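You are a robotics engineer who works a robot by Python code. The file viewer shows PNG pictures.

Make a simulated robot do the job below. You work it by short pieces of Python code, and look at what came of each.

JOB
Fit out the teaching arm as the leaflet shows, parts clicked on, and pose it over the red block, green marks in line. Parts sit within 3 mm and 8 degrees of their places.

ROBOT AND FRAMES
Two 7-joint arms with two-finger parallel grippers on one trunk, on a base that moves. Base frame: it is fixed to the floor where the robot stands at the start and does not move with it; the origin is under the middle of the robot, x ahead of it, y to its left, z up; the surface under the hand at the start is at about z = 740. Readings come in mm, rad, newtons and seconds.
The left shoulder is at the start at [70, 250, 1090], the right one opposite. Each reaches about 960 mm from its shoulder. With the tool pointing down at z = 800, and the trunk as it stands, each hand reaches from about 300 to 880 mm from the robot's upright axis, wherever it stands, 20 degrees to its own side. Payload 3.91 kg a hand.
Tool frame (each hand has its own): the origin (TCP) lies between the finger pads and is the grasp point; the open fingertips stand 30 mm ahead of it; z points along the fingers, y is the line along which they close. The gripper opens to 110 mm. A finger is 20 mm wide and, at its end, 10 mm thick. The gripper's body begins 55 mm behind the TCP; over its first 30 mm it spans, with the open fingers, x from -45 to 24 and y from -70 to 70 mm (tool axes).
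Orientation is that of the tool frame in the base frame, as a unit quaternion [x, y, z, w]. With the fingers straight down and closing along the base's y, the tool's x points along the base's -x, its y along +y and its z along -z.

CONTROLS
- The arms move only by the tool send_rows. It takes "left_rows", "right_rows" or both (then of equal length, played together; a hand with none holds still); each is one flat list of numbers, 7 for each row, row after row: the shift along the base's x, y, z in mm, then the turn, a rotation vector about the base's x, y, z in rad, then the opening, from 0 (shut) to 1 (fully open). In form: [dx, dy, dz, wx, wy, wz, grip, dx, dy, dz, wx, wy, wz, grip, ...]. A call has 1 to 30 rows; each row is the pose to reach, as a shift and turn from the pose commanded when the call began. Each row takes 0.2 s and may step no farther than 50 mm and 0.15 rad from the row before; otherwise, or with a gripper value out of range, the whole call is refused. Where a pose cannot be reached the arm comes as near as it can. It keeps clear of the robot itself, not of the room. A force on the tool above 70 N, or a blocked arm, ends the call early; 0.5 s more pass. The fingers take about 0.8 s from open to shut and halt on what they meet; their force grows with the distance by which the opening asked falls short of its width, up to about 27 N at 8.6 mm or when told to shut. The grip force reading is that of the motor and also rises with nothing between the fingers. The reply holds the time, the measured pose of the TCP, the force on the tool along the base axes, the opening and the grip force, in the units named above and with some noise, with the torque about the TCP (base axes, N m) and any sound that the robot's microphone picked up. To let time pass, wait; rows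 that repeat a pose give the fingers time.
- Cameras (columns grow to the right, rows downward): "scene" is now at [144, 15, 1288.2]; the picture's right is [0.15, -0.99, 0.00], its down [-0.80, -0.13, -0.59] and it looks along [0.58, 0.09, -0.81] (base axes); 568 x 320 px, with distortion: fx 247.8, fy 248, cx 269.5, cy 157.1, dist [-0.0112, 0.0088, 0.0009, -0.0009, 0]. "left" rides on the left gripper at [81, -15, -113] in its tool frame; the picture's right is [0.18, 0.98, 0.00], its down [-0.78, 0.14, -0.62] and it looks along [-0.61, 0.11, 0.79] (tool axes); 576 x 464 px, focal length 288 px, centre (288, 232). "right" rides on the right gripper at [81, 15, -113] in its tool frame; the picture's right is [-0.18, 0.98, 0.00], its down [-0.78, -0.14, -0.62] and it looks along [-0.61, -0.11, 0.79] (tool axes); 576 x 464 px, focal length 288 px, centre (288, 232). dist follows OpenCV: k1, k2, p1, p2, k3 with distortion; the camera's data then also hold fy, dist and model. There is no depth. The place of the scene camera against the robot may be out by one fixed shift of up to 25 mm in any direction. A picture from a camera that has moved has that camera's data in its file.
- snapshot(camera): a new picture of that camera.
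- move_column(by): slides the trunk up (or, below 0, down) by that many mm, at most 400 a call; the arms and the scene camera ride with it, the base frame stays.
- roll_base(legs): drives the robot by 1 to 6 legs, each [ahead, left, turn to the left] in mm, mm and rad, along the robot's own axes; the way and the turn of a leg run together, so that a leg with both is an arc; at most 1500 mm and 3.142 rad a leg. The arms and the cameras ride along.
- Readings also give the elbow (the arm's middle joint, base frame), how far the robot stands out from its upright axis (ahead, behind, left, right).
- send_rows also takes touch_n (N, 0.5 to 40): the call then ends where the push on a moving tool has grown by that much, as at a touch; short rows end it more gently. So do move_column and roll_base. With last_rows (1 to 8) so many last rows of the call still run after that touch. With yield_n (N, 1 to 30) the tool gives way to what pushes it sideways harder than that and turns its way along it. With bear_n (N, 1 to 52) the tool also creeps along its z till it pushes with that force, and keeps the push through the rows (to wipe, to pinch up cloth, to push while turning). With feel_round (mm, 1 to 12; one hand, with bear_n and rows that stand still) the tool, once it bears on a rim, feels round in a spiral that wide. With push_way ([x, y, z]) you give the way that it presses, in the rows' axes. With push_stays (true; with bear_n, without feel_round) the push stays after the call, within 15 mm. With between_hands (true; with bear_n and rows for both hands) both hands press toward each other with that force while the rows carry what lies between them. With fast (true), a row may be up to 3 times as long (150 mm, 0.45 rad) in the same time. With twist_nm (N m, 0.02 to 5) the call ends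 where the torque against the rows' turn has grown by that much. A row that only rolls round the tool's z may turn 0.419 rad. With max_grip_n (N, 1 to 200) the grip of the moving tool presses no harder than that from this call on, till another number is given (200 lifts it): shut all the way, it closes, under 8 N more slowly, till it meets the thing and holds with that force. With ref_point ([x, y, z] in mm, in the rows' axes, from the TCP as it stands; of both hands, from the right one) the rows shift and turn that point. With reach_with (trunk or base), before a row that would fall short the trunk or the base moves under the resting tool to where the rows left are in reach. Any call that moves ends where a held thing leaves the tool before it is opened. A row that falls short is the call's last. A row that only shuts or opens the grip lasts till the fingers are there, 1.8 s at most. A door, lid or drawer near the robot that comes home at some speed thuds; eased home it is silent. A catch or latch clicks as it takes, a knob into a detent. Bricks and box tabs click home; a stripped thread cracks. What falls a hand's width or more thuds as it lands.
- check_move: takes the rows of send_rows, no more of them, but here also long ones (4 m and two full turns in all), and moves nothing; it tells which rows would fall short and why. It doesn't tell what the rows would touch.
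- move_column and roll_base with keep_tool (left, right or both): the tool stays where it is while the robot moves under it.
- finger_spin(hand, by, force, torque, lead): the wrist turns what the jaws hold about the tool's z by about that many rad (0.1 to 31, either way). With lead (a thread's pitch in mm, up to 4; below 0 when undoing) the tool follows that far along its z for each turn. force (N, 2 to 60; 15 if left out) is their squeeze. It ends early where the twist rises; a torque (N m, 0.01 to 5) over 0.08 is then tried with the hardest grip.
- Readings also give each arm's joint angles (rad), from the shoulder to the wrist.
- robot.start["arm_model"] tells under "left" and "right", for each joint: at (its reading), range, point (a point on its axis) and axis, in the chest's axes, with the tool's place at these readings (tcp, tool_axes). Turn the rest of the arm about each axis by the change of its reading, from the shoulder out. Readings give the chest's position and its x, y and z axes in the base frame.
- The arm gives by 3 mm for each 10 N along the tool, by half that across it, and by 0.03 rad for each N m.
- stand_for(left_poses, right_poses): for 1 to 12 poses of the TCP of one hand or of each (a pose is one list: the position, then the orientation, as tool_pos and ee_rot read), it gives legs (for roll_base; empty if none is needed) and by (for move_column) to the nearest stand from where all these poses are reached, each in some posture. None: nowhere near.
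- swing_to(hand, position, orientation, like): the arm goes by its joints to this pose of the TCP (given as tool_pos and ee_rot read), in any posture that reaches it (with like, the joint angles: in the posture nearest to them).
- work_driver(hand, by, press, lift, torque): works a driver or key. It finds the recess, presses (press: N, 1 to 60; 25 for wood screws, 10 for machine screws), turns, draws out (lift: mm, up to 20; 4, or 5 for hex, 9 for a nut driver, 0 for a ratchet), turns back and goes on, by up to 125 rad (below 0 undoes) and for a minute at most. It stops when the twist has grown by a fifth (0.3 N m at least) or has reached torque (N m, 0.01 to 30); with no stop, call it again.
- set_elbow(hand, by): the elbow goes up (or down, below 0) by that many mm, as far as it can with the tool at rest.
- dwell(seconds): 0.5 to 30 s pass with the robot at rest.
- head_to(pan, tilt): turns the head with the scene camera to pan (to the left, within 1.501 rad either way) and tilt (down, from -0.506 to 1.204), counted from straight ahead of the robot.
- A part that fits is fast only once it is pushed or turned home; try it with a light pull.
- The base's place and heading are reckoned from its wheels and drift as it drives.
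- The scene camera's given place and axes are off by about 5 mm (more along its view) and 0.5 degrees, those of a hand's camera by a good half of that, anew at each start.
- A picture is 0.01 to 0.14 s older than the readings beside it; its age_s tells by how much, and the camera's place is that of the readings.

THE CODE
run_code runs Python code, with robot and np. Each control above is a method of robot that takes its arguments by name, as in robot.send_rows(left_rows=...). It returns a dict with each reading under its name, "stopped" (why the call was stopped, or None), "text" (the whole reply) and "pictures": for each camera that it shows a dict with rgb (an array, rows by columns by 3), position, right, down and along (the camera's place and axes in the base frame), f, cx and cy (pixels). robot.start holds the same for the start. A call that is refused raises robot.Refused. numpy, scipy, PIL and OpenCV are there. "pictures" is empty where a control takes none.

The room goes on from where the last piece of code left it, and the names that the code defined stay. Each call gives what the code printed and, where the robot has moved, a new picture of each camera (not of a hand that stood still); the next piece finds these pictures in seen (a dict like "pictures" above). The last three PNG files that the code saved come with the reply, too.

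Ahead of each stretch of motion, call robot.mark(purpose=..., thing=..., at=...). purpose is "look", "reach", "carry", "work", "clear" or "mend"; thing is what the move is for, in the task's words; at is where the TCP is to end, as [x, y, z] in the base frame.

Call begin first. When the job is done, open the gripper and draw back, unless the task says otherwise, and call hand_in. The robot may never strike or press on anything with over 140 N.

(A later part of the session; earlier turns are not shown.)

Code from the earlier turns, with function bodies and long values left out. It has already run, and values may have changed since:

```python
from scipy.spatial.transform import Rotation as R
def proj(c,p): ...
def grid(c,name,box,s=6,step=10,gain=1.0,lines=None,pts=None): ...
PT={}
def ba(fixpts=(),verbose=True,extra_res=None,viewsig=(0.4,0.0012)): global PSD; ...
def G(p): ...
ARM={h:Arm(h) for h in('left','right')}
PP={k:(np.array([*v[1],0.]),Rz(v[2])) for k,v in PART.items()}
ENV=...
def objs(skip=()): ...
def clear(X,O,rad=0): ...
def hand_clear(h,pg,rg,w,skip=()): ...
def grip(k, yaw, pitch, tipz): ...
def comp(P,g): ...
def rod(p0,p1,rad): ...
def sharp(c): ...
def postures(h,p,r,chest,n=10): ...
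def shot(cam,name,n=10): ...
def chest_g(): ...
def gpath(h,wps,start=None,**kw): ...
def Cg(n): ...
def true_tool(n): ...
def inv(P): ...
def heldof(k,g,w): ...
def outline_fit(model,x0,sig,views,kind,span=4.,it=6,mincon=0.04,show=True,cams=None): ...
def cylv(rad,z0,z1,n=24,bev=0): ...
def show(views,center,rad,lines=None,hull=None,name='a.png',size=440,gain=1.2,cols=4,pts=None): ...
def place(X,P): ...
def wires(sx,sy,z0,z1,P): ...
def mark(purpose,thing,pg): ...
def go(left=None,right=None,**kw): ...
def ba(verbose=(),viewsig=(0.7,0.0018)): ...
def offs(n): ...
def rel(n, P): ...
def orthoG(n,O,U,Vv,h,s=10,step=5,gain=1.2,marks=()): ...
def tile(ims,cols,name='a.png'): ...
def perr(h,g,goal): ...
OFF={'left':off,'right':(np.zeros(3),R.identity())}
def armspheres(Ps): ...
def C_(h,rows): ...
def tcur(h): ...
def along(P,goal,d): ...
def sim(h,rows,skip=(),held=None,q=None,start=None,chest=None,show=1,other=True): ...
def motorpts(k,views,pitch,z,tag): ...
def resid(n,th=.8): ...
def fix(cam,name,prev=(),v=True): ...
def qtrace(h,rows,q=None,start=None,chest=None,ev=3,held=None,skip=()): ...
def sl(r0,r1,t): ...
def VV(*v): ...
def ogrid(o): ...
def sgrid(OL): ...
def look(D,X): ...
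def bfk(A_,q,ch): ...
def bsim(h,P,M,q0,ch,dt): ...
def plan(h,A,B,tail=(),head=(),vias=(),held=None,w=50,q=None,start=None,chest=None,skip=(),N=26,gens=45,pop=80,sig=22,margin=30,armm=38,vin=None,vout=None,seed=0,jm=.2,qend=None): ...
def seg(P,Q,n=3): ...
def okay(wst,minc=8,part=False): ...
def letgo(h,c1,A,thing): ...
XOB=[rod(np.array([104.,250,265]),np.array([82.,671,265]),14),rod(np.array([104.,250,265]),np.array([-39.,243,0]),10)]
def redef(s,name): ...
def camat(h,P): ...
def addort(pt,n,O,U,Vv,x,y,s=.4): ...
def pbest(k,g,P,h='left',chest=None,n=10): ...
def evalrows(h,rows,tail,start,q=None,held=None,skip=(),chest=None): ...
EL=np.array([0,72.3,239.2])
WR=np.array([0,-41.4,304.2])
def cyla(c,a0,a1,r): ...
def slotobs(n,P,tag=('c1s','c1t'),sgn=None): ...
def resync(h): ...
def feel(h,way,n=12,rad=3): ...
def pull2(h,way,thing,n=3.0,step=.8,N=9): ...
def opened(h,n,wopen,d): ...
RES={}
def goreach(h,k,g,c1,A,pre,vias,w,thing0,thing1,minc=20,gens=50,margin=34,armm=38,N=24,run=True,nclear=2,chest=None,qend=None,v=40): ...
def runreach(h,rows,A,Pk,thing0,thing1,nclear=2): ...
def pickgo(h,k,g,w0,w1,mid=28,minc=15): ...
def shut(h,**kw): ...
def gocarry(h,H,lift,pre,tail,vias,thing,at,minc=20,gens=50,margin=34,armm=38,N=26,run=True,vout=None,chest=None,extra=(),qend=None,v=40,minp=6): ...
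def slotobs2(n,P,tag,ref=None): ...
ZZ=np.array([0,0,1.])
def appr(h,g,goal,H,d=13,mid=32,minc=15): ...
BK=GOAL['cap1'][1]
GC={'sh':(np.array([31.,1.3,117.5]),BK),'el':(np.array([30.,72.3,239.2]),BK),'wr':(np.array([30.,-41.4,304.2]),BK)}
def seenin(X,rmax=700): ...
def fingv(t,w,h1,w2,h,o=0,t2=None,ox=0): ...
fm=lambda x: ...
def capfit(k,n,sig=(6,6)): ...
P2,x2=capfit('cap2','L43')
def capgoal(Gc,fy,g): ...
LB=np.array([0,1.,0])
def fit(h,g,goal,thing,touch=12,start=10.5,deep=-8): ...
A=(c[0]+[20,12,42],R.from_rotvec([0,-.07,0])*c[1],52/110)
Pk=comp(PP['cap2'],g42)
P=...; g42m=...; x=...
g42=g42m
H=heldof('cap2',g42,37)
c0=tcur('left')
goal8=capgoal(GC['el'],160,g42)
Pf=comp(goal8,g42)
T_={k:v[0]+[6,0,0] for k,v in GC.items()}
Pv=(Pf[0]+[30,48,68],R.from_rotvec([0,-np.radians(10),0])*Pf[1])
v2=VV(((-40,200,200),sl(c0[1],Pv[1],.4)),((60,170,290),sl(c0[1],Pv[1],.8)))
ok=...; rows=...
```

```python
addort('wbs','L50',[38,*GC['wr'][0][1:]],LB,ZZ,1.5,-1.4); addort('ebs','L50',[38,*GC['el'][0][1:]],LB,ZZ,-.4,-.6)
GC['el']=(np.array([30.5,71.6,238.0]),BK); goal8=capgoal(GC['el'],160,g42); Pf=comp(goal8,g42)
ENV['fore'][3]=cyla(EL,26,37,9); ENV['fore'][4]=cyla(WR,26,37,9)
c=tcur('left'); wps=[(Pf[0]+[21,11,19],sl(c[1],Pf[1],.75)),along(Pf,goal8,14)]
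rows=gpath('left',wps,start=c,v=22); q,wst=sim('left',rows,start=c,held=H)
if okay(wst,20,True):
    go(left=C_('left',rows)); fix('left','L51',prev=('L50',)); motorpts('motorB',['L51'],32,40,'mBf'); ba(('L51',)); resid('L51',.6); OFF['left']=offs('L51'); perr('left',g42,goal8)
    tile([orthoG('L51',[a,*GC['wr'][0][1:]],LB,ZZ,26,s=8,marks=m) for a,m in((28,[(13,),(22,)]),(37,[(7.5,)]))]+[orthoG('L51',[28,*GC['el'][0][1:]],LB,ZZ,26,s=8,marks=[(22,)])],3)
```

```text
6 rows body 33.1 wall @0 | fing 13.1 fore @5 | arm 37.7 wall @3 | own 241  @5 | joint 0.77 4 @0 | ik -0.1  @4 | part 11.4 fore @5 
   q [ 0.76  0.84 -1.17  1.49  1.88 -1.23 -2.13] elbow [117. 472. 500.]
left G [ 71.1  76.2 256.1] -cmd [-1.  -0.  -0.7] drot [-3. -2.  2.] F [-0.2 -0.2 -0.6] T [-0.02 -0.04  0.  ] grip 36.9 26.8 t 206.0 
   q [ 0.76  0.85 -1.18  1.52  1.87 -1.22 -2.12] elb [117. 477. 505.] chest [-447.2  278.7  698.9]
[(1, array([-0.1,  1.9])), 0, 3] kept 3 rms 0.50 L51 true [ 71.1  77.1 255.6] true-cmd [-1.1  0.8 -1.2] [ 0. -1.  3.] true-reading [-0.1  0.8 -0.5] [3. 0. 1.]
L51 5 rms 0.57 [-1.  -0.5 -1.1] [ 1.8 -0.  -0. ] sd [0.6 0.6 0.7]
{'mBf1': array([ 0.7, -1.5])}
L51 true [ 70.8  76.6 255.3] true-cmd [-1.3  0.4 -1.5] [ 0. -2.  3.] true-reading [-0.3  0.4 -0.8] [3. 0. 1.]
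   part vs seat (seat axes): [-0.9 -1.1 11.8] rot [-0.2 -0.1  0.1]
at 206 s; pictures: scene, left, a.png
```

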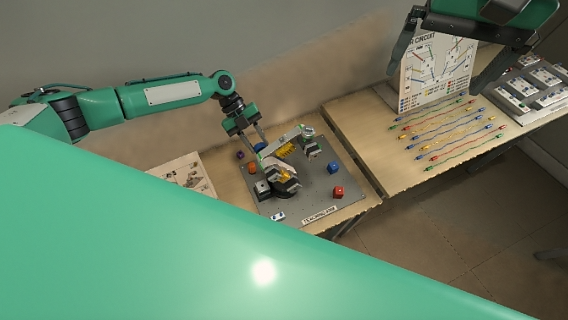

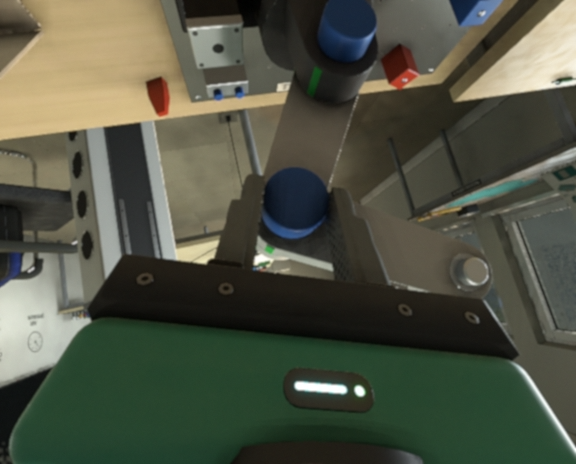

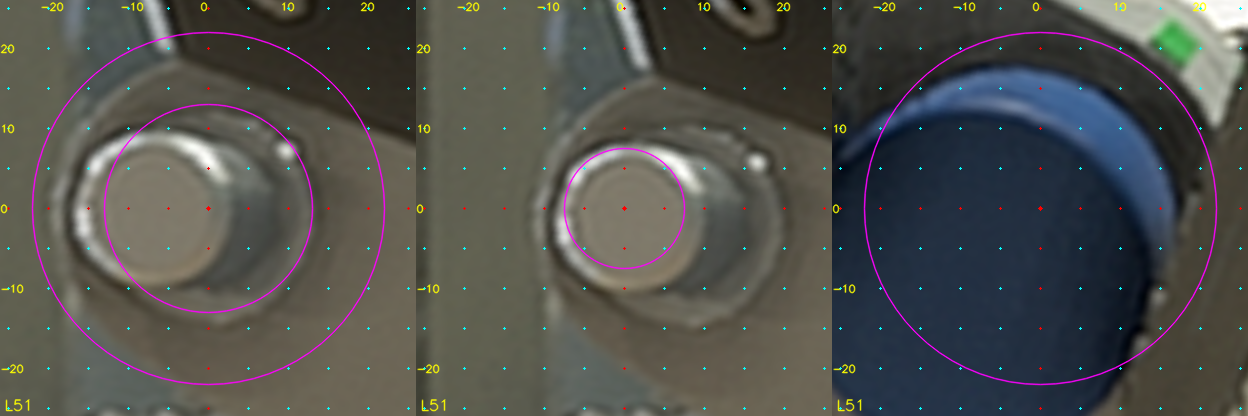

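```python
addort('wbs','L51',[37,*GC['wr'][0][1:]],LB,ZZ,.3,-1.4)
goal8=(np.array([30.3,71.3,238.1]),goal8[1])
ok=fit('left',g42,goal8,'second blue cap',start=10)
off0=OFF['left']; fix('left','L52',prev=('L51',)); print(comp(inv(goal8),comp(true_tool('L52'),inv(g42)))[0].round(1)); OFF['left']=off0
if ok: pull2('left',[1,0,0],'second blue cap')
```

```text
part vs seat (seat axes): [-0.6 -0.9 12. ] rot [-0.2 -0.1  0.1]
  >> heard: snap
left G [ 58.3  77.3 256.6] -cmd [ 5.6  0.  -0.1] drot [-1. -5. 12.] F [10.8 -2.7 -2.9] T [-0.03 -0.23  0.25] grip 36.9 27.4 t 208.0 
   q [ 0.74  0.86 -1.18  1.57  1.85 -1.19 -2.08] elb [116. 485. 501.] chest [-445.6  278.1  698.7]
   part vs seat (seat axes): [ 0.   0.  -7.5] rot [-0. -0. -0.]
[(1, array([ 0.6, -1.3])), 0, 4] kept 5 rms 0.76 L52 true [ 58.1  77.9 255.5] true-cmd [ 5.4  0.6 -1.2] [ 1. -8. 12.] true-reading [-0.2  0.6 -1.1] [ 2. -3.  0.]
[-0.1  0.1 -0.6]
left G [ 58.4  77.2 256.4] -cmd [-1.5 -0.  -0.3] drot [-1. -1.  8.] F [-3.2 -1.3 -2.3] T [-0.04  0.01  0.14] grip 36.9 26.3 t 210.0 
   q [ 0.74  0.86 -1.17  1.55  1.86 -1.2  -2.09] elb [114. 481. 501.] chest [-448.   277.8  698.9]
   moved along the stud 0.1 NOT STOPPED
at 210 s; pictures: scene, left
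```

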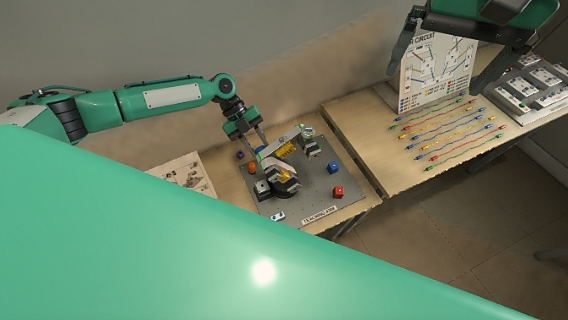

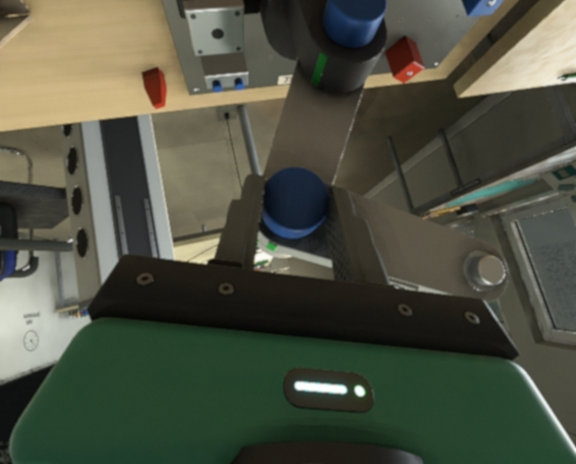

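```python
PP['cap2']=(goal8[0]+[-.6,0,0],goal8[1]); ENV['fore'][3]=cyla(EL,26,30,13)
print(seenin(PP['cap3'][0]+[0,0,10],400)); 
P3,x3=capfit('cap3','L28'); show(['L28','L27'],[*x3[:2],10],40,hull=[cylv(x3[2],0,19,bev=2)+P3[0]],size=400,name='b.png')
for yaw in(-90,-95,-100,-105,-110,-115):
    k='cap3'; pose=comp(PP[k],grip(k,yaw,-50,3)); print(k,yaw,hand_clear('left',*pose,52,(k,)),pbest(k,grip(k,yaw,-50,3),PP[k]))
```

```text
[('LB', 323), ('LC', 369), ('LD', 389), ('L12', 242), ('L16', 205), ('L17', 166), ('L33', 369)]
fit [213.87 389.85  15.23] n {'L28': 59} med 0.34 px
cap3 -90 ((15.2, 'wall'), (3.0, 'table')) x[-0.   0.6  0.8] z[-0.   0.8 -0.6] s 23 [ 0.8  0.6 -2.   0.8  1.3 -1.4 -0.3]
cap3 -95 ((19.2, 'wall'), (3.0, 'table')) x[0.1 0.6 0.8] z[ 0.1  0.8 -0.6] s 22 [ 0.9  0.6 -2.2  0.9  1.4 -1.3 -0.2]
cap3 -100 ((19.0, 'leaflet'), (3.0, 'table')) x[0.1 0.6 0.8] z[ 0.1  0.8 -0.6] s 15 [ 0.9  0.6 -2.2  0.9  1.3 -1.3 -0.2]
cap3 -105 ((12.1, 'leaflet'), (3.0, 'table')) x[0.2 0.6 0.8] z[ 0.2  0.7 -0.6] s  7 [ 0.9  0.6 -2.2  1.   1.2 -1.3 -0.2]
cap3 -110 ((5.0, 'leaflet'), (3.0, 'table')) x[0.2 0.6 0.8] z[ 0.3  0.7 -0.6] s  0 [ 0.9  0.6 -2.2  1.   1.1 -1.3 -0.2]
cap3 -115 ((-2.3, 'leaflet'), (3.0, 'table')) x[0.3 0.6 0.8] z[ 0.3  0.7 -0.6] s -7 [ 0.9  0.6 -2.2  1.1  1.  -1.3 -0.2]
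at 210 s; pictures: b.png
```

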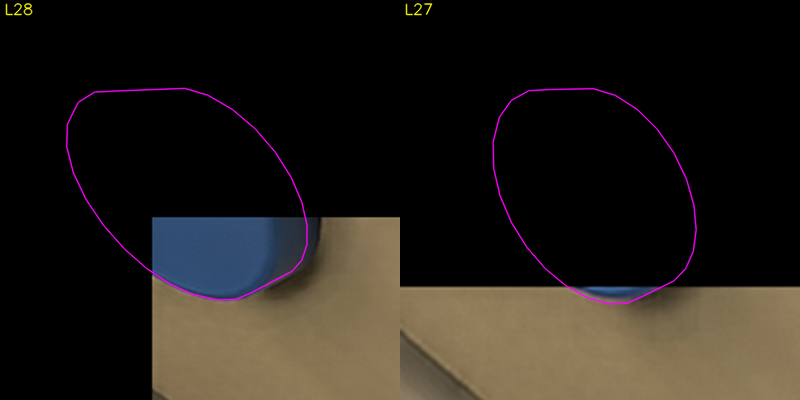

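```python
OA=objs(('cap3',)); ch=chest_g()
for dz in(0,55):
  chz=(ch[0]+[0,0,dz],ch[1])
  for pit in(-42,-46,-50):
    for yaw in(-92,-96,-100,96,102):
        pose=comp(PP['cap3'],grip('cap3',yaw,pit,3)); hc=hand_clear('left',*pose,50,('cap3',))[0]; out=[]
        for q in postures('left',*pose,chz,7)[:5]:
            X,rad=armspheres(ARM['left'].fk(q,chz)[2]); out.append('%.1f:%d'%(q[2],clear(X,{'l':OA['leaflet']},rad)[0]))
        print(dz,pit,yaw,hc,'wall %d'%clear(X,{'l':OA['wall']},rad)[0],' '.join(out))
```

```text
0 -42 -92 (16.4, 'wall') wall 28 -2.4:41 -2.1:38 -1.7:29 -1.4:16 -1.0:-2
0 -42 -96 (19.0, 'wall') wall 38 -2.4:35 -2.1:31 -1.7:23 -1.4:11 -1.0:-7
0 -42 -100 (19.4, 'leaflet') wall 48 -2.4:29 -2.1:25 -1.7:18 -1.4:6 -1.0:-12
0 -42 96 (19.0, 'wall') wall 38 -2.4:46 -2.1:41 -1.7:34 -0.7:0 -0.3:-20
0 -42 102 (23.4, 'wall') wall 52 -2.4:36 -2.1:31 -1.7:24 -0.7:-8 -0.3:-29
0 -46 -92 (16.6, 'wall') wall 28 -2.5:35 -2.1:31 -1.7:23 -1.4:10 -1.0:-8
0 -46 -96 (19.6, 'wall') wall 39 -2.5:29 -2.1:26 -1.7:18 -1.4:4 -1.0:-14
0 -46 -100 (19.0, 'leaflet') wall 49 -2.4:23 -2.1:20 -1.7:12 -1.4:-1 -1.0:-20
0 -46 96 (19.6, 'wall') wall 39 -2.4:42 -2.1:37 -1.7:29 -0.7:-6 -0.3:-28
0 -46 102 (24.5, 'wall') wall 55 -2.4:31 -2.1:26 -1.7:20 -1.4:11 -0.7:-15
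0 -50 -92 (16.8, 'wall') wall 28 -2.4:28 -2.1:25 -1.7:16 -1.4:2 -1.0:-16
0 -50 -96 (20.1, 'wall') wall 40 -2.5:22 -2.1:20 -1.7:11 -1.4:-2 -1.0:-20
0 -50 -100 (19.0, 'leaflet') wall 51 -2.5:16 -2.1:13 -1.7:5 -1.4:-8 -1.0:-27
0 -50 96 (20.1, 'wall') wall 40 -2.4:37 -2.1:31 -1.7:24 -1.4:15 -0.7:-13
0 -50 102 (25.5, 'wall') wall 57 -2.4:27 -2.1:21 -1.7:14 -1.4:5
55 -42 -92 (16.4, 'wall') wall 28 -2.4:27 -2.1:24 -1.7:18 -1.4:9 -1.0:-3
55 -42 -96 (19.0, 'wall') wall 38 -2.4:22 -2.1:20 -1.7:13 -1.4:4 -1.0:-8
55 -42 -100 (19.4, 'leaflet') wall 48 -2.4:17 -2.1:14 -1.7:9 -1.4:-1 -1.0:-13
55 -42 96 (19.0, 'wall') wall 38 -2.4:36 -2.1:33 -1.7:27 -0.7:-3 -0.3:-19
55 -42 102 (23.4, 'wall') wall 52 -2.4:28 -2.1:24 -1.7:18 -0.7:-12 -0.3:-28
55 -46 -92 (16.6, 'wall') wall 28 -2.4:16 -2.1:14 -1.7:9 -1.4:0 -1.0:-10
55 -46 -96 (19.6, 'wall') wall 39 -2.4:12 -2.1:10 -1.7:5 -1.4:-3 -1.0:-16
55 -46 -100 (19.0, 'leaflet') wall 49 -2.4:8 -2.1:6 -1.7:0 -1.4:-8 -1.0:-21
55 -46 96 (19.6, 'wall') wall 39 -2.4:29 -2.1:26 -1.7:20 -0.7:-8 -0.3:-23
55 -46 102 (24.5, 'wall') wall 55 -2.4:21 -2.1:18 -1.7:13 -1.4:4 -0.7:-19
55 -50 -92 (16.8, 'wall') wall 28 -2.4:1 -2.1:0 -1.7:-4 -1.4:-10 -1.0:-17
55 -50 -96 (20.1, 'wall') wall 40 -2.4:0 -2.1:0 -1.7:-6 -1.4:-14 -1.0:-23
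55 -50 -100 (19.0, 'leaflet') wall 51 -2.4:-2 -2.1:-4 -1.7:-9 -1.4:-18 -1.0:-30
55 -50 96 (20.1, 'wall') wall 40 -2.4:20 -2.1:17 -1.7:12 -1.4:5 -0.7:-16
55 -50 102 (25.5, 'wall') wall 57 -2.4:13 -2.1:10 -1.7:4 -1.4:-3 -0.7:-24
at 210 s; pictures: none, as the robot has not moved
```

```python
c=tcur('left'); c1=(c[0]+[-1,0,0],c[1],52/110); A=(c[0]+[22,10,30],R.from_rotvec([0,-.1,0])*c[1],52/110)
g43=grip('cap3',-96,-43,3); Pk=comp(PP['cap3'],g43); pre=(Pk[0]+[-4,-12,50],Pk[1])
XOB0=XOB; XOB=[rod(np.array([104.,250,265]),np.array([82.,671,265]),6),rod(np.array([104.,250,265]),np.array([-39.,243,0]),6)]
print((Pk[1]*A[1].inv()).magnitude(),proj(camat('left',pre),PP['cap3'][0]+[0,0,10]))
rows,q=goreach('left','cap3',g43,c1,A,pre,VV(((140,160,260),sl(A[1],Pk[1],.4)),((190,290,160),sl(A[1],Pk[1],.85))),52,'second blue cap','third blue cap',run=False,margin=28,armm=34,gens=90,N=28)
qtrace('left',rows+gpath('left',[(*Pk,.47)],start=rows[-1],v=22),ev=2,skip=('cap3',));
```

```text
2.121226201077482 [290.694 198.732]
  plan: len 10372 hand 23 arm 209 joint 4 dq 1051 min hand 20 arm 22 own 262 joint 0.19 [ 0.82  0.72 -1.9   0.99  1.14 -1.3  -0.25]
22 rows body 23.2 wall @21 | fing 10.9 cap2 @2 | arm 34.0 wall @7 | own 232  @13 | joint 0.19 6 @11 | ik -0.1  @21 
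   q [ 0.91  0.81 -1.9   1.19  1.12 -1.4  -0.19] elbow [128. 446. 515.]
4 rows body 19.2 wall @3 | fing 3.0 table @3 | arm 26.7 leaflet @3 | own 229  @3 | joint 0.62 6 @0 | ik -0.1  @2 
   q [ 0.82  0.72 -1.9   0.99  1.13 -1.3  -0.25] elbow [110. 426. 481.]
[[58.0, 78.0, 255.0], [81.0, 89.0, 284.0], [86.0, 100.0, 274.0], [91.0, 115.0, 262.0], [97.0, 133.0, 248.0], [105.0, 154.0, 232.0], [115.0, 178.0, 212.0], [127.0, 203.0, 192.0], [141.0, 232.0, 171.0], [158.0, 266.0, 146.0], [179.0, 308.0, 117.0], [201.0, 349.0, 89.0]]
FINGERS CLOSE
NOT RUN
0 [ 73.  84. 276.] [-0.6 -0.3 -0.7] [ 0.77  0.89 -1.17  1.58  1.84 -1.22 -2.08] [121. 484. 514.] (45.7, 'wall') (43.7, 'wall')
2 [ 83.  93. 280.] [-0.6 -0.1 -0.8] [ 0.85  0.87 -1.23  1.56  1.77 -1.34 -1.91] [130. 470. 526.] (42.2, 'wall') (39.1, 'wall')
4 [ 89. 107. 268.] [-0.6  0.1 -0.8] [ 0.91  0.82 -1.3   1.48  1.74 -1.5  -1.75] [134. 444. 527.] (37.5, 'wall') (34.0, 'wall')
6 [ 94. 124. 255.] [-0.6  0.3 -0.8] [ 0.95  0.76 -1.38  1.4   1.72 -1.64 -1.6 ] [136. 419. 527.] (34.6, 'wall') (29.3, 'wall')
8 [101. 143. 241.] [-0.5  0.4 -0.7] [ 0.98  0.72 -1.46  1.32  1.69 -1.75 -1.44] [135. 400. 525.] (34.0, 'wall') (25.8, 'wall')
10 [109. 166. 222.] [-0.5  0.5 -0.7] [ 0.99  0.69 -1.54  1.26  1.65 -1.8  -1.27] [134. 388. 524.] (34.1, 'wall') (23.9, 'wall')
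12 [121. 191. 202.] [-0.4  0.6 -0.7] [ 1.    0.67 -1.63  1.21  1.6  -1.81 -1.08] [133. 382. 523.] (34.1, 'wall') (23.8, 'wall')
14 [134. 217. 182.] [-0.4  0.7 -0.6] [ 1.    0.66 -1.71  1.16  1.55 -1.81 -0.9 ] [131. 378. 520.] (34.0, 'wall') (26.0, 'wall')
16 [149. 248. 159.] [-0.3  0.7 -0.6] [ 0.99  0.66 -1.78  1.13  1.48 -1.78 -0.71] [129. 380. 516.] (34.1, 'wall') (32.4, 'wall')
18 [168. 286. 132.] [-0.2  0.8 -0.6] [ 0.97  0.69 -1.84  1.13  1.37 -1.68 -0.5 ] [129. 394. 514.] (34.4, 'wall') (33.6, 'wall')
20 [191. 331. 101.] [-0.   0.7 -0.7] [ 0.93  0.76 -1.88  1.17  1.22 -1.52 -0.3 ] [129. 425. 514.] (36.2, 'wall') (30.8, 'wall')
22 [206. 358.  83.] [ 0.1  0.7 -0.7] [ 0.91  0.81 -1.9   1.19  1.12 -1.4  -0.19] [128. 446. 515.] (38.7, 'leaflet') (23.2, 'wall')
24 [208. 365.  54.] [ 0.1  0.7 -0.7] [ 0.86  0.76 -1.9   1.08  1.12 -1.34 -0.22] [118. 435. 496.] (33.1, 'leaflet') (20.9, 'wall')
26 [210. 370.  33.] [ 0.1  0.7 -0.7] [ 0.82  0.72 -1.9   0.99  1.13 -1.3  -0.25] [110. 426. 481.] (26.7, 'leaflet') (19.2, 'wall')
at 210 s; pictures: none, as the robot has not moved
```

```python
A=(c[0]+[26,10,42],R.from_rotvec([0,-.17,0])*c[1],52/110); pre=(Pk[0]+[-10,-14,52],Pk[1])
rows,q=goreach('left','cap3',g43,c1,A,pre,VV(((130,160,270),sl(A[1],Pk[1],.4)),((180,290,160),sl(A[1],Pk[1],.85))),52,'second blue cap','third blue cap',run=False,margin=40,armm=42,gens=90,N=28)
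qtrace('left',rows+gpath('left',[(*Pk,.47)],start=rows[-1],v=22),ev=2,skip=('cap3',));
```

```text
plan: len 14334 hand 260 arm 875 joint 47 dq 1480 min hand 24 arm 24 own 263 joint 0.18 [ 0.89  0.7  -2.04  0.99  1.23 -1.25 -0.23]
25 rows body 23.1 leaflet @24 | fing 21.3 cap2 @6 | arm 35.6 leaflet @24 | own 232  @17 | joint 0.18 6 @10 | ik -0.1  @24 
   q [ 0.98  0.79 -2.04  1.22  1.2  -1.35 -0.15] elbow [136. 431. 529.]
4 rows body 19.2 wall @3 | fing 3.0 table @3 | arm 29.9 leaflet @3 | own 230  @3 | joint 0.52 3 @0 | ik -0.0  @0 
   q [ 0.88  0.7  -2.03  0.99  1.22 -1.25 -0.23] elbow [116. 412. 491.]
[[58.0, 78.0, 255.0], [84.0, 88.0, 299.0], [83.0, 95.0, 305.0], [84.0, 105.0, 306.0], [85.0, 116.0, 301.0], [86.0, 129.0, 290.0], [89.0, 144.0, 272.0], [94.0, 158.0, 250.0], [104.0, 173.0, 228.0], [121.0, 191.0, 207.0], [142.0, 217.0, 186.0], [168.0, 263.0, 155.0], [189.0, 320.0, 106.0], [200.0, 356.0, 85.0]]
0 [ 73.  83. 277.] [-0.6 -0.3 -0.8] [ 0.78  0.89 -1.17  1.59  1.82 -1.22 -2.07] [122. 484. 515.] (48.2, 'wall') (46.1, 'wall')
2 [ 83.  91. 303.] [-0.5 -0.2 -0.8] [ 0.87  0.91 -1.21  1.64  1.74 -1.32 -1.88] [133. 479. 536.] (49.5, 'wall') (39.6, 'wall')
4 [ 84. 100. 306.] [-0.6  0.  -0.8] [ 0.94  0.85 -1.27  1.57  1.76 -1.5  -1.69] [139. 452. 540.] (43.8, 'wall') (39.4, 'wall')
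6 [ 84. 111. 304.] [-0.6  0.2 -0.8] [ 0.99  0.79 -1.34  1.49  1.77 -1.67 -1.53] [142. 425. 541.] (40.7, 'wall') (38.4, 'wall')
8 [ 85. 122. 296.] [-0.6  0.4 -0.7] [ 1.02  0.74 -1.41  1.42  1.79 -1.78 -1.35] [143. 403. 542.] (40.3, 'wall') (38.1, 'wall')
10 [ 88. 137. 282.] [-0.6  0.5 -0.7] [ 1.04  0.72 -1.49  1.37  1.79 -1.82 -1.14] [143. 393. 543.] (40.5, 'wall') (38.2, 'wall')
12 [ 91. 151. 261.] [-0.5  0.5 -0.7] [ 1.05  0.71 -1.57  1.33  1.77 -1.82 -0.93] [142. 387. 542.] (41.1, 'wall') (38.9, 'wall')
14 [ 98. 165. 239.] [-0.5  0.6 -0.7] [ 1.06  0.68 -1.64  1.29  1.74 -1.81 -0.73] [141. 378. 541.] (42.3, 'wall') (40.0, 'wall')
16 [112. 181. 217.] [-0.4  0.6 -0.6] [ 1.07  0.65 -1.73  1.22  1.69 -1.82 -0.55] [138. 364. 538.] (42.2, 'wall') (39.8, 'wall')
18 [131. 203. 197.] [-0.3  0.7 -0.6] [ 1.08  0.62 -1.82  1.16  1.62 -1.82 -0.38] [136. 355. 537.] (40.6, 'wall') (38.8, 'wall')
20 [155. 236. 174.] [-0.2  0.8 -0.6] [ 1.08  0.64 -1.91  1.16  1.52 -1.75 -0.2 ] [138. 361. 538.] (40.3, 'wall') (39.0, 'wall')
22 [178. 291. 130.] [-0.1  0.8 -0.7] [ 1.04  0.69 -1.99  1.19  1.35 -1.59 -0.09] [138. 388. 532.] (41.6, 'wall') (41.2, 'leaflet')
24 [197. 344.  91.] [ 0.1  0.7 -0.7] [ 0.99  0.77 -2.03  1.21  1.22 -1.39 -0.14] [136. 422. 528.] (36.1, 'leaflet') (24.2, 'leaflet')
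26 [202. 359.  75.] [ 0.1  0.7 -0.7] [ 0.96  0.77 -2.04  1.18  1.2  -1.33 -0.16] [133. 428. 522.] (35.3, 'leaflet') (23.1, 'leaflet')
28 [209. 368.  40.] [ 0.1  0.7 -0.7] [ 0.9   0.71 -2.03  1.03  1.21 -1.26 -0.22] [119. 415. 496.] (31.0, 'leaflet') (20.5, 'wall')
30 [210. 370.  33.] [ 0.1  0.7 -0.7] [ 0.88  0.7  -2.03  0.99  1.22 -1.25 -0.23] [116. 412. 491.] (29.8, 'leaflet') (19.2, 'wall')
at 210 s; pictures: none, as the robot has not moved
```

```python
runreach('left',rows,A,Pk,'second blue cap','third blue cap')
fix('left','L53'); P,x=capfit('cap3','L53')
show(['L53'],[*x[:2],10],40,hull=[cylv(x[2],0,19,bev=2)+P[0]],size=400,name='b.png')
LL=[(np.array([278.,b,1]),np.array([278.,b+50,1])) for b in range(300,700,50)]+[(np.array([104.,250,265]),np.array([82.,671,265]))]
grid(sharp(Cg('L53')),'a.png',(0,0,576,464),2,50,lines=LL[:-1]+wires(30,36,0,14,PP['adapter']))
```

```text
left G [ 73.   82.2 279.1] -cmd [-1.2  0.   0.4] drot [3. 1. 0.] F [-0.1 -0.5  0.4] T [-0.03  0.03 -0.03] grip 51.5 0.0 t 211.1 
   q [ 0.78  0.89 -1.17  1.6   1.82 -1.22 -2.05] elb [120. 485. 514.] chest [-447.6  279.5  698.9]
left G [202.2 357.3  86.1] -cmd [ 0.7  1.8 -0.2] drot [4. 2. 4.] F [-0.2 -0.3  0.2] T [-0.    0.01 -0.01] grip 51.5 0.0 t 216.7 
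   q [ 0.91  0.83 -1.9   1.24  1.11 -1.42 -0.17] elb [130. 454. 517.] chest [-447.2  278.3  698.1]
[0, 0] kept 0 rms -1.00 L53 true [201.5 358.7  87.1] true-cmd [0.1 3.3 0.8] [1. 3. 5.] true-reading [-0.7  1.4  1. ] [-3.  1.  0.]
fit [210.38 386.44  19.19] n {'L53': 98} med 0.40 px
at 217 s; pictures: scene, left, b.png, a.png
```

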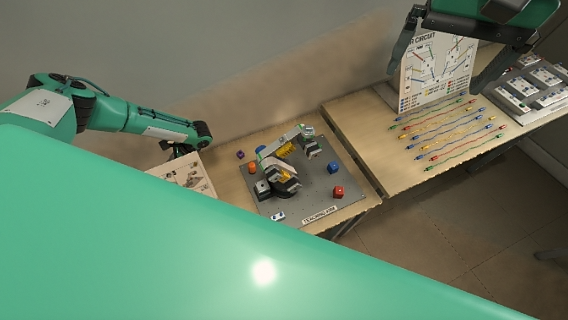

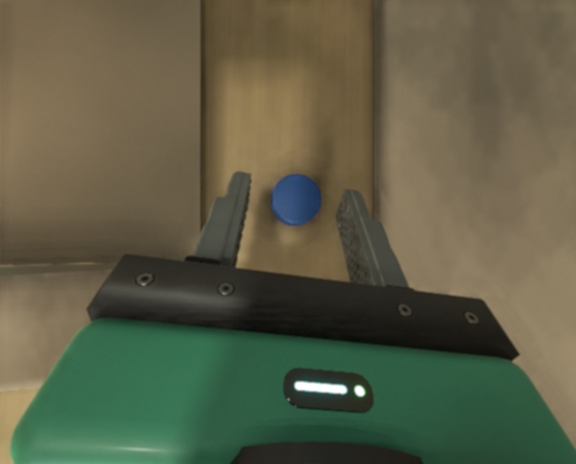

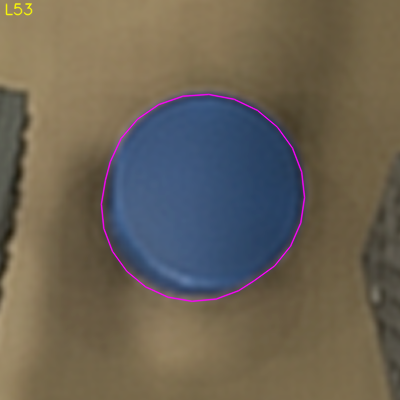

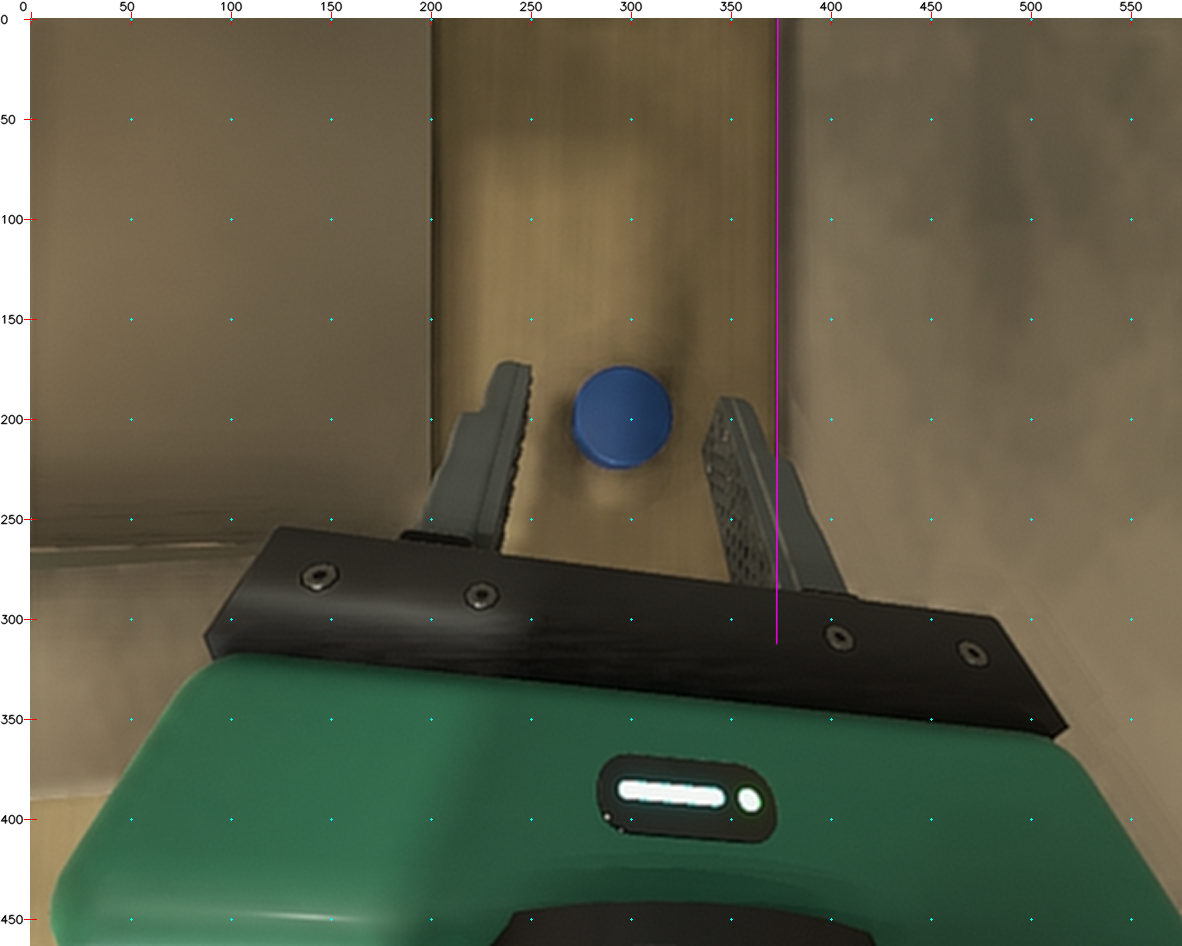

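```python
PP['cap3']=P
if pickgo('left','cap3',g43,50,48,mid=22):
    shut('left'); shot('left','L54'); P,x=capfit('cap3','L54'); g43m=rel('L54',P); print(g43m[0].round(1),g43[0].round(1),inv(g43m)[0].round(1))
    show(['L54'],[*x[:2],10],30,hull=[cylv(x[2],0,19,bev=2)+P[0],cylv(x[2]-2,18.9,19,bev=0)+P[0]],size=600,name='a.png',gain=1.6)
```

```text
5 rows body 20.6 wall @4 | fing 3.0 table @4 | arm 26.3 leaflet @4 | own 230  @4 | joint 0.6 6 @0 | ik -0.1  @0 
   q [ 0.82  0.72 -1.89  1.01  1.13 -1.3  -0.24] elbow [111. 428. 481.]
left G [209.1 367.9  30.6] -cmd [ 0.5  0.8 -1.3] drot [ 1.  2. -1.] F [-0.6  0.6  0.5] T [0.01 0.01 0.02] grip 48.0 0.1 t 218.2 
   q [ 0.82  0.73 -1.88  1.02  1.11 -1.31 -0.24] elb [108. 432. 480.] chest [-447.3  278.3  698.1]
left G [208.4 368.2  30.5] -cmd [-0.2  1.1 -1.4] drot [ 0. -0. -3.] F [ 0.8 -0.4  0.6] T [ 0.05  0.03 -0.01] grip 36.2 27.4 t 218.8 
   q [ 0.82  0.73 -1.88  1.02  1.11 -1.31 -0.24] elb [108. 433. 482.] chest [-447.5  278.4  698.1]
fit [211.16 386.83  18.74] n {'L54': 100} med 0.29 px
[ -1.9 -18.3  30.6] [ -1.7 -16.1  31.8] [-7.4 -0.2 35. ]
at 219 s; pictures: scene, left, a.png
```

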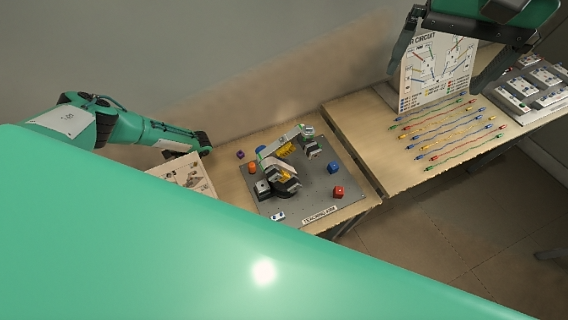

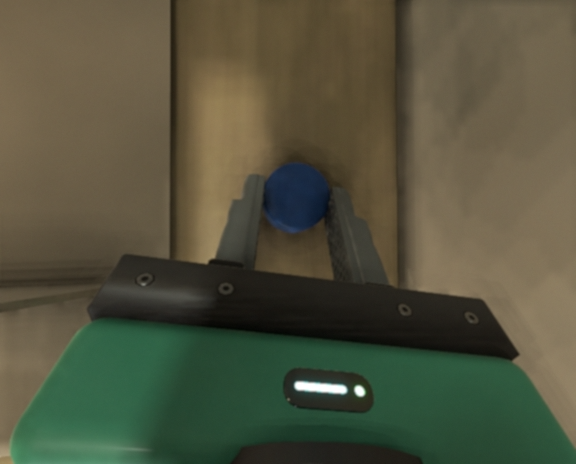

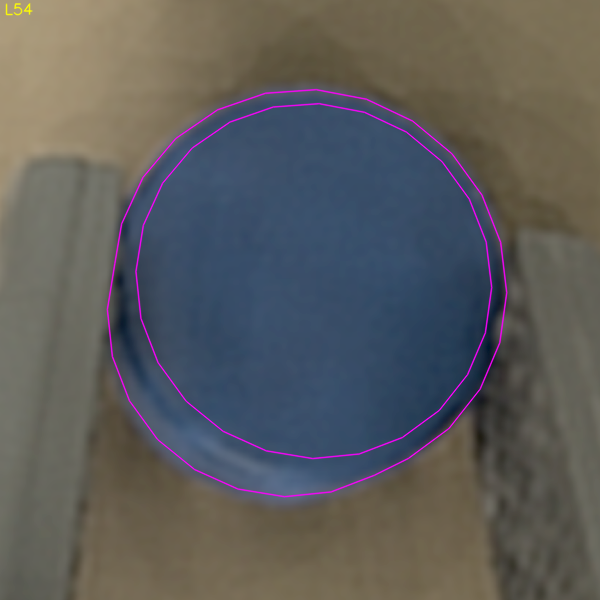

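```python
g43=g43m; H=heldof('cap3',g43,37); c0=tcur('left'); GC['wr']=(np.array([30.3,-40.9,302.6]),BK)
for fy in(160,180):
    goal9=capgoal(GC['wr'],fy,g43); Pf=comp(goal9,g43)
    Pv=(Pf[0]+[26,42,62],R.from_rotvec([0,-np.radians(14),0])*Pf[1]); c=camat('left',Pv); print(proj(c,GC['wr'][0]+[7,0,0]),proj(c,[-19,-42,360]),proj(c,[14,19,304]),hand_clear('left',*Pv,38,('cap3',)))
    v2=VV(((180,290,170),sl(c0[1],Pv[1],.15)),((130,160,300),sl(c0[1],Pv[1],.6)))
    rows,ok=gocarry('left',H,[-8,-12,45],Pv,seg(Pv,along(Pf,goal9,12),3)+[Pf],v2,'third blue cap',Pf[0],margin=40,armm=42,gens=70,minc=19,run=False,N=28)
    RES[fy]=(goal9,rows)
```

```text
[325.686 139.218] [332.488 231.412] [250.652 170.217] ((34.4, 'wall'), (58.7, 'fore'))
  plan: len 14597 hand 357 arm 1012 joint 0 dq 962 min hand 23 arm 23 own 265 joint 0.49 [ 1.01  0.63 -1.32  1.3   2.07 -1.31 -2.08]
21 rows body 21.9 wall @0 | fing 13.5 table @0 | arm 28.7 leaflet @0 | own 233  @0 | joint 0.49 6 @3 | ik -0.1  @20 | part 11.6 table @0 
   q [ 1.12  0.81 -1.34  1.57  1.9  -1.28 -1.93] elbow [156. 418. 577.]
6 rows body 34.7 wall @4 | fing 5.1 fore @5 | arm 34.8 wall @5 | own 231  @5 | joint 0.7 6 @4 | ik -0.1  @4 | part 0.1 fore @4 
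   q [ 1.01  0.63 -1.32  1.3   2.06 -1.31 -2.08] elbow [133. 364. 525.]
[[206.0, 368.0, 54.0], [186.0, 321.0, 105.0], [172.0, 258.0, 136.0], [168.0, 215.0, 161.0], [155.0, 182.0, 194.0], [141.0, 152.0, 231.0], [126.0, 120.0, 265.0], [111.0, 87.0, 298.0], [97.0, 56.0, 334.0], [87.0, 24.0, 366.0], [87.0, 7.0, 382.0]]
[347.505 157.95 ] [325.065 248.53 ] [267.702 162.831] ((37.0, 'wall'), (52.5, 'fore'))
  plan: len 13734 hand 341 arm 983 joint 0 dq 797 min hand 23 arm 23 own 254 joint 0.44 [ 1.08  0.51 -1.35  1.16  2.   -1.54 -1.82]
19 rows body 21.9 wall @0 | fing 13.5 table @0 | arm 28.7 leaflet @0 | own 233  @0 | joint 0.44 6 @6 | ik -0.1  @18 | part 11.6 table @0 
   q [ 1.18  0.69 -1.38  1.45  1.86 -1.52 -1.65] elbow [156. 368. 581.]
6 rows body 34.7 wall @5 | fing 5.1 fore @5 | arm 34.8 wall @5 | own 222  @5 | joint 0.46 6 @5 | ik -0.1  @4 | part 0.1 fore @4 
   q [ 1.07  0.51 -1.35  1.16  2.   -1.54 -1.82] elbow [126. 313. 532.]
[[206.0, 368.0, 54.0], [185.0, 320.0, 106.0], [172.0, 257.0, 140.0], [165.0, 209.0, 170.0], [148.0, 170.0, 212.0], [134.0, 132.0, 255.0], [118.0, 91.0, 292.0], [104.0, 55.0, 330.0], [90.0, 21.0, 364.0], [87.0, 1.0, 383.0]]
at 219 s; pictures: none, as the robot has not moved
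```

```python
goal9,rows=RES[160]; Pf=comp(goal9,g43); mark('carry','third blue cap',Pf[0]); go(left=C_('left',rows))
fix('left','L55',prev=('L50',)); grid(sharp(Cg('L55')),'a.png',(0,0,576,464),2,50,pts=[GC['wr'][0]+[7,0,0],[14,19,304]])
tile([orthoG('L55',[a,*GC['wr'][0][1:]],LB,ZZ,26,s=8,marks=m) for a,m in((28,[(13,),(20,)]),(37,[(7.5,)]))],2,'b.png')
```

```text
left G [ 87.1   4.9 381.2] -cmd [0.3 0.9 0.1] drot [-1.  4.  1.] F [ 0.4  0.4 -0.4] T [-0.01  0.03  0.06] grip 36.2 26.8 t 223.5 
   q [ 1.13  0.81 -1.35  1.58  1.9  -1.27 -1.92] elb [160. 421. 577.] chest [-447.1  277.9  697.4]
[(2, array([-0.3, -0.2])), 0, 1] kept 3 rms 0.20 L55 true [ 85.8   5.  381.1] true-cmd [-1.  1.  0.] [0. 4. 2.] true-reading [-1.3  0.1 -0.1] [2. 0. 1.]
at 223 s; pictures: scene, left, a.png, b.png
```

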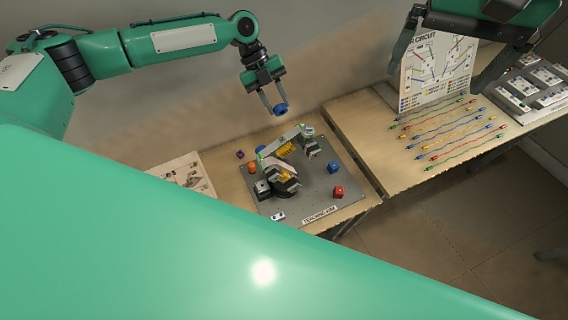

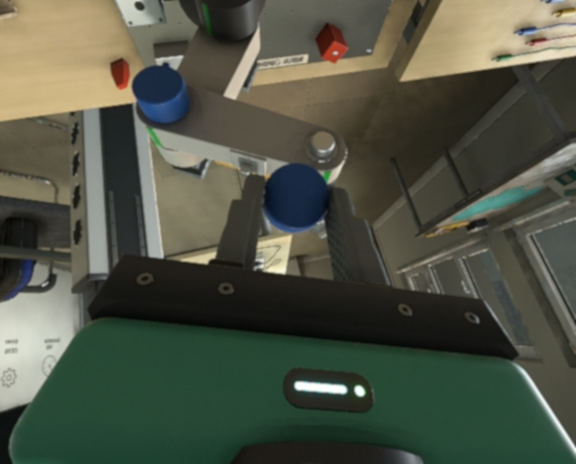

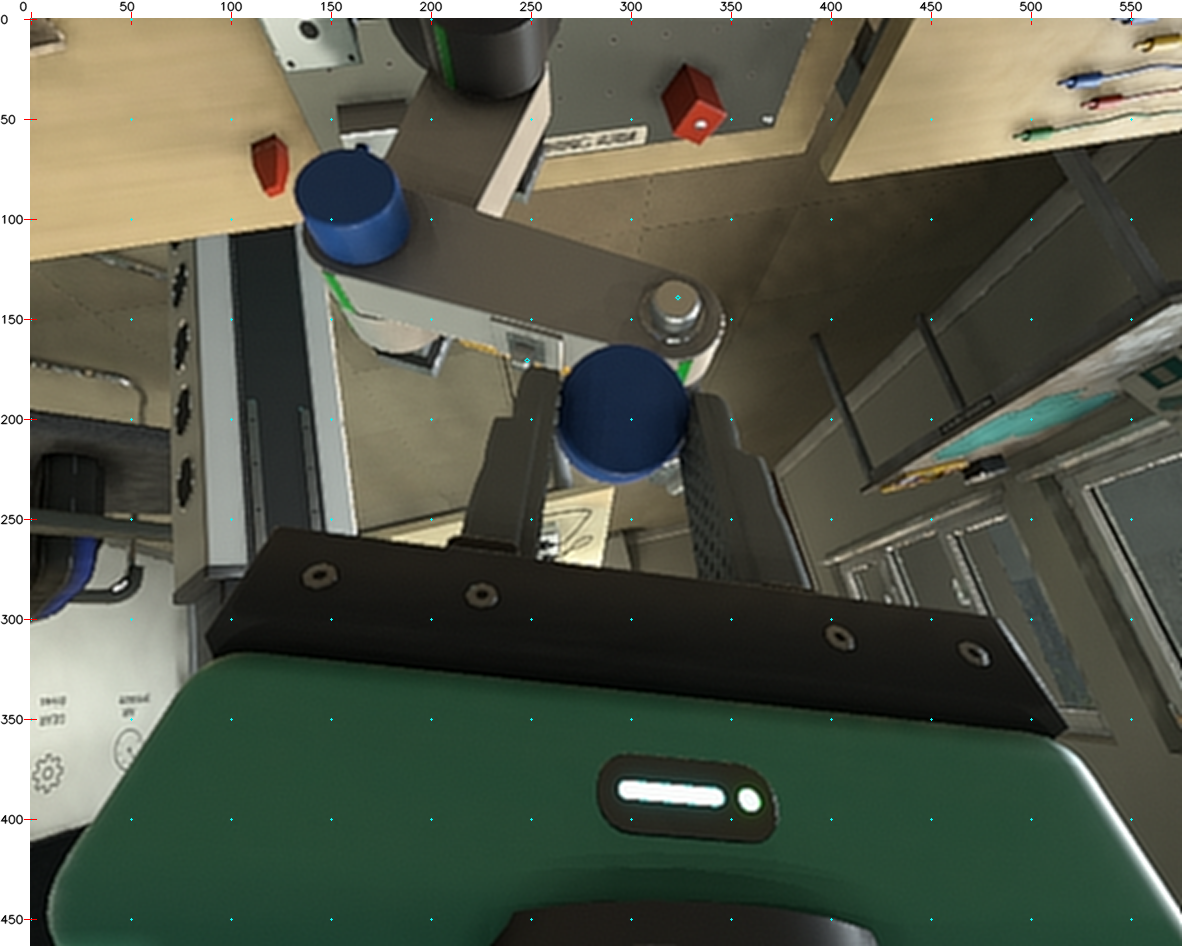

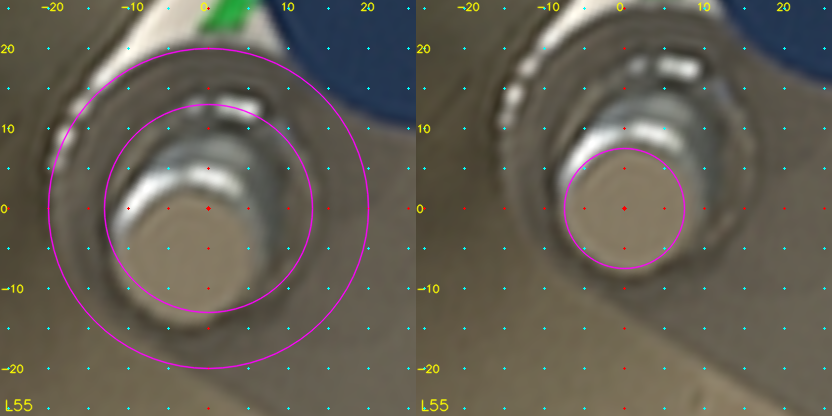

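```python
addort('wbs','L55',[37,*GC['wr'][0][1:]],LB,ZZ,.3,-.3); ba(('L55',)); OFF['left']=offs('L55'); w=G(PT['wbs']); print(w.round(1),PSD['wbs'].round(1))
def capback(n,c0):
    return outline_fit(lambda x:place(cylv(x[2],-1,19,bev=2),(np.array([c0[0],x[0],x[1]]),BK)),[c0[1],c0[2],18.8],[4,4,.3],[n],'blue')
e55=capback('L55',PP['cap2'][0])
goal9=(np.array([w[0]-6.9,w[1],w[2]]),goal9[1]); Pf=comp(goal9,g43)
c=tcur('left'); wps=[(Pf[0]+[17,10,17],sl(c[1],Pf[1],.72)),along(Pf,goal9,12.5)]
rows=gpath('left',wps,start=c,v=22); q,wst=sim('left',rows,start=c,held=H)
if okay(wst,18,True):
    go(left=C_('left',rows)); fix('left','L56',prev=('L55',)); e56=capback('L56',PP['cap2'][0]); perr('left',g43,goal9); print('shift by the elbow cap',(e56-e55).round(1))
    show(['L55','L56'],PP['cap2'][0]+[10,0,0],36,hull=[place(cylv(18.8,-1,19,bev=2),(np.array([PP['cap2'][0][0],*e55[:2]]),BK))],size=500)
```

```text
L55 3 rms 0.05 [-0.   0.3  0.1] [0.1 0.3 0.5] sd [0.7 0.6 0.8]
L55 true [ 86.    4.7 381. ] true-cmd [-0.9  0.7 -0.1] [1. 4. 2.] true-reading [-1.1 -0.2 -0.2] [2. 1. 1.]
[ 37.4 -40.7 302.4] [1.2 0.7 0.5]
fit [ 71.26 240.2   18.61] n {'L55': 105} med 0.34 px
5 rows body 21.9 wall @4 | fing 11.9 fore @4 | arm 22.1 wall @4 | own 231  @4 | joint 0.68 6 @4 | ik -0.1  @0 | part 9.6 fore @3 
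   q [ 1.02  0.63 -1.32  1.26  2.08 -1.33 -2.11] elbow [135. 362. 527.]
left G [ 73.1 -35.1 319.9] -cmd [-1.4  0.2  0. ] drot [-0.  0.  5.] F [-0.2 -0.8 -1.2] T [ 0.01 -0.01  0.  ] grip 36.2 27.6 t 224.9 
   q [ 1.02  0.64 -1.32  1.29  2.07 -1.32 -2.09] elb [135. 365. 528.] chest [-447.3  277.4  698.2]
[0, 0, 0] kept 0 rms -1.00 L56 true [ 72.6 -33.5 319. ] true-cmd [-2.   1.8 -0.9] [ 3. -2.  5.] true-reading [-0.5  1.6 -0.9] [ 3. -2.  0.]
fit [ 71.37 238.81  18.81] n {'L56': 156} med 0.56 px
   part vs seat (seat axes): [-1.2  0.7 11.5] rot [ 0.4 -0.1  0.1]
shift by the elbow cap [ 0.1 -1.4  0.2]
at 225 s; pictures: scene, left, a.png
```

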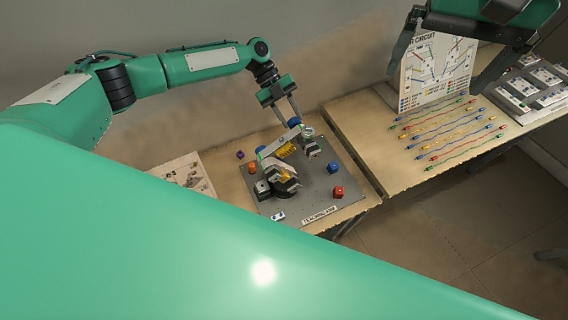

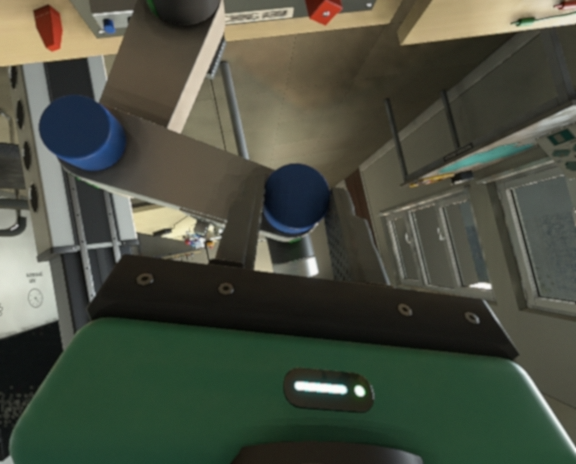

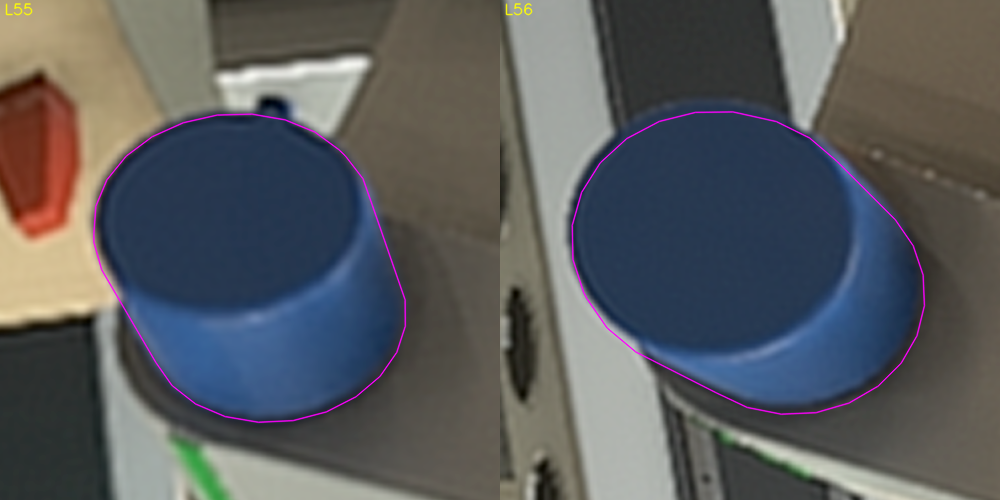

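```python
OFF['left']=(OFF['left'][0]+[0,-.3,.6],OFF['left'][1])
ok=fit('left',g43,goal9,'third blue cap',start=10,deep=-7.5)
if ok:
    shot('left','L57'); e57=capback('L57',PP['cap2'][0]); print(comp(inv(goal9),comp(true_tool('L57'),inv(g43)))[0].round(1)); pull2('left',[1,0,0],'third blue cap')
```

```text
part vs seat (seat axes): [-0.8  0.2 11.5] rot [ 0.4 -0.1  0.1]
  >> heard: snap
left G [ 61.7 -34.  321.2] -cmd [6.  2.  1.2] drot [0. 1. 9.] F [ 9.2 -0.9  2.7] T [-0.01 -0.05  0.13] grip 36.2 27.5 t 226.9 
   q [ 1.01  0.65 -1.32  1.33  2.06 -1.29 -2.06] elb [133. 371. 528.] chest [-445.9  278.9  697.4]
   part vs seat (seat axes): [-0.   0.  -7.5] rot [ 0.  0. -0.]
fit [ 70.87 239.72  18.86] n {'L57': 173} med 0.42 px
[ 0.2 -0.8 -0.9]
left G [ 61.8 -34.1 321.1] -cmd [-1.1  1.9  1.1] drot [0. 6. 5.] F [-5.1  2.8  3.1] T [-0.01  0.19  0.21] grip 36.2 26.7 t 228.9 
   q [ 1.01  0.64 -1.31  1.31  2.07 -1.3  -2.08] elb [132. 369. 528.] chest [-449.3  277.5  697.9]
   moved along the stud 0.1 NOT STOPPED
at 229 s; pictures: scene, left
```

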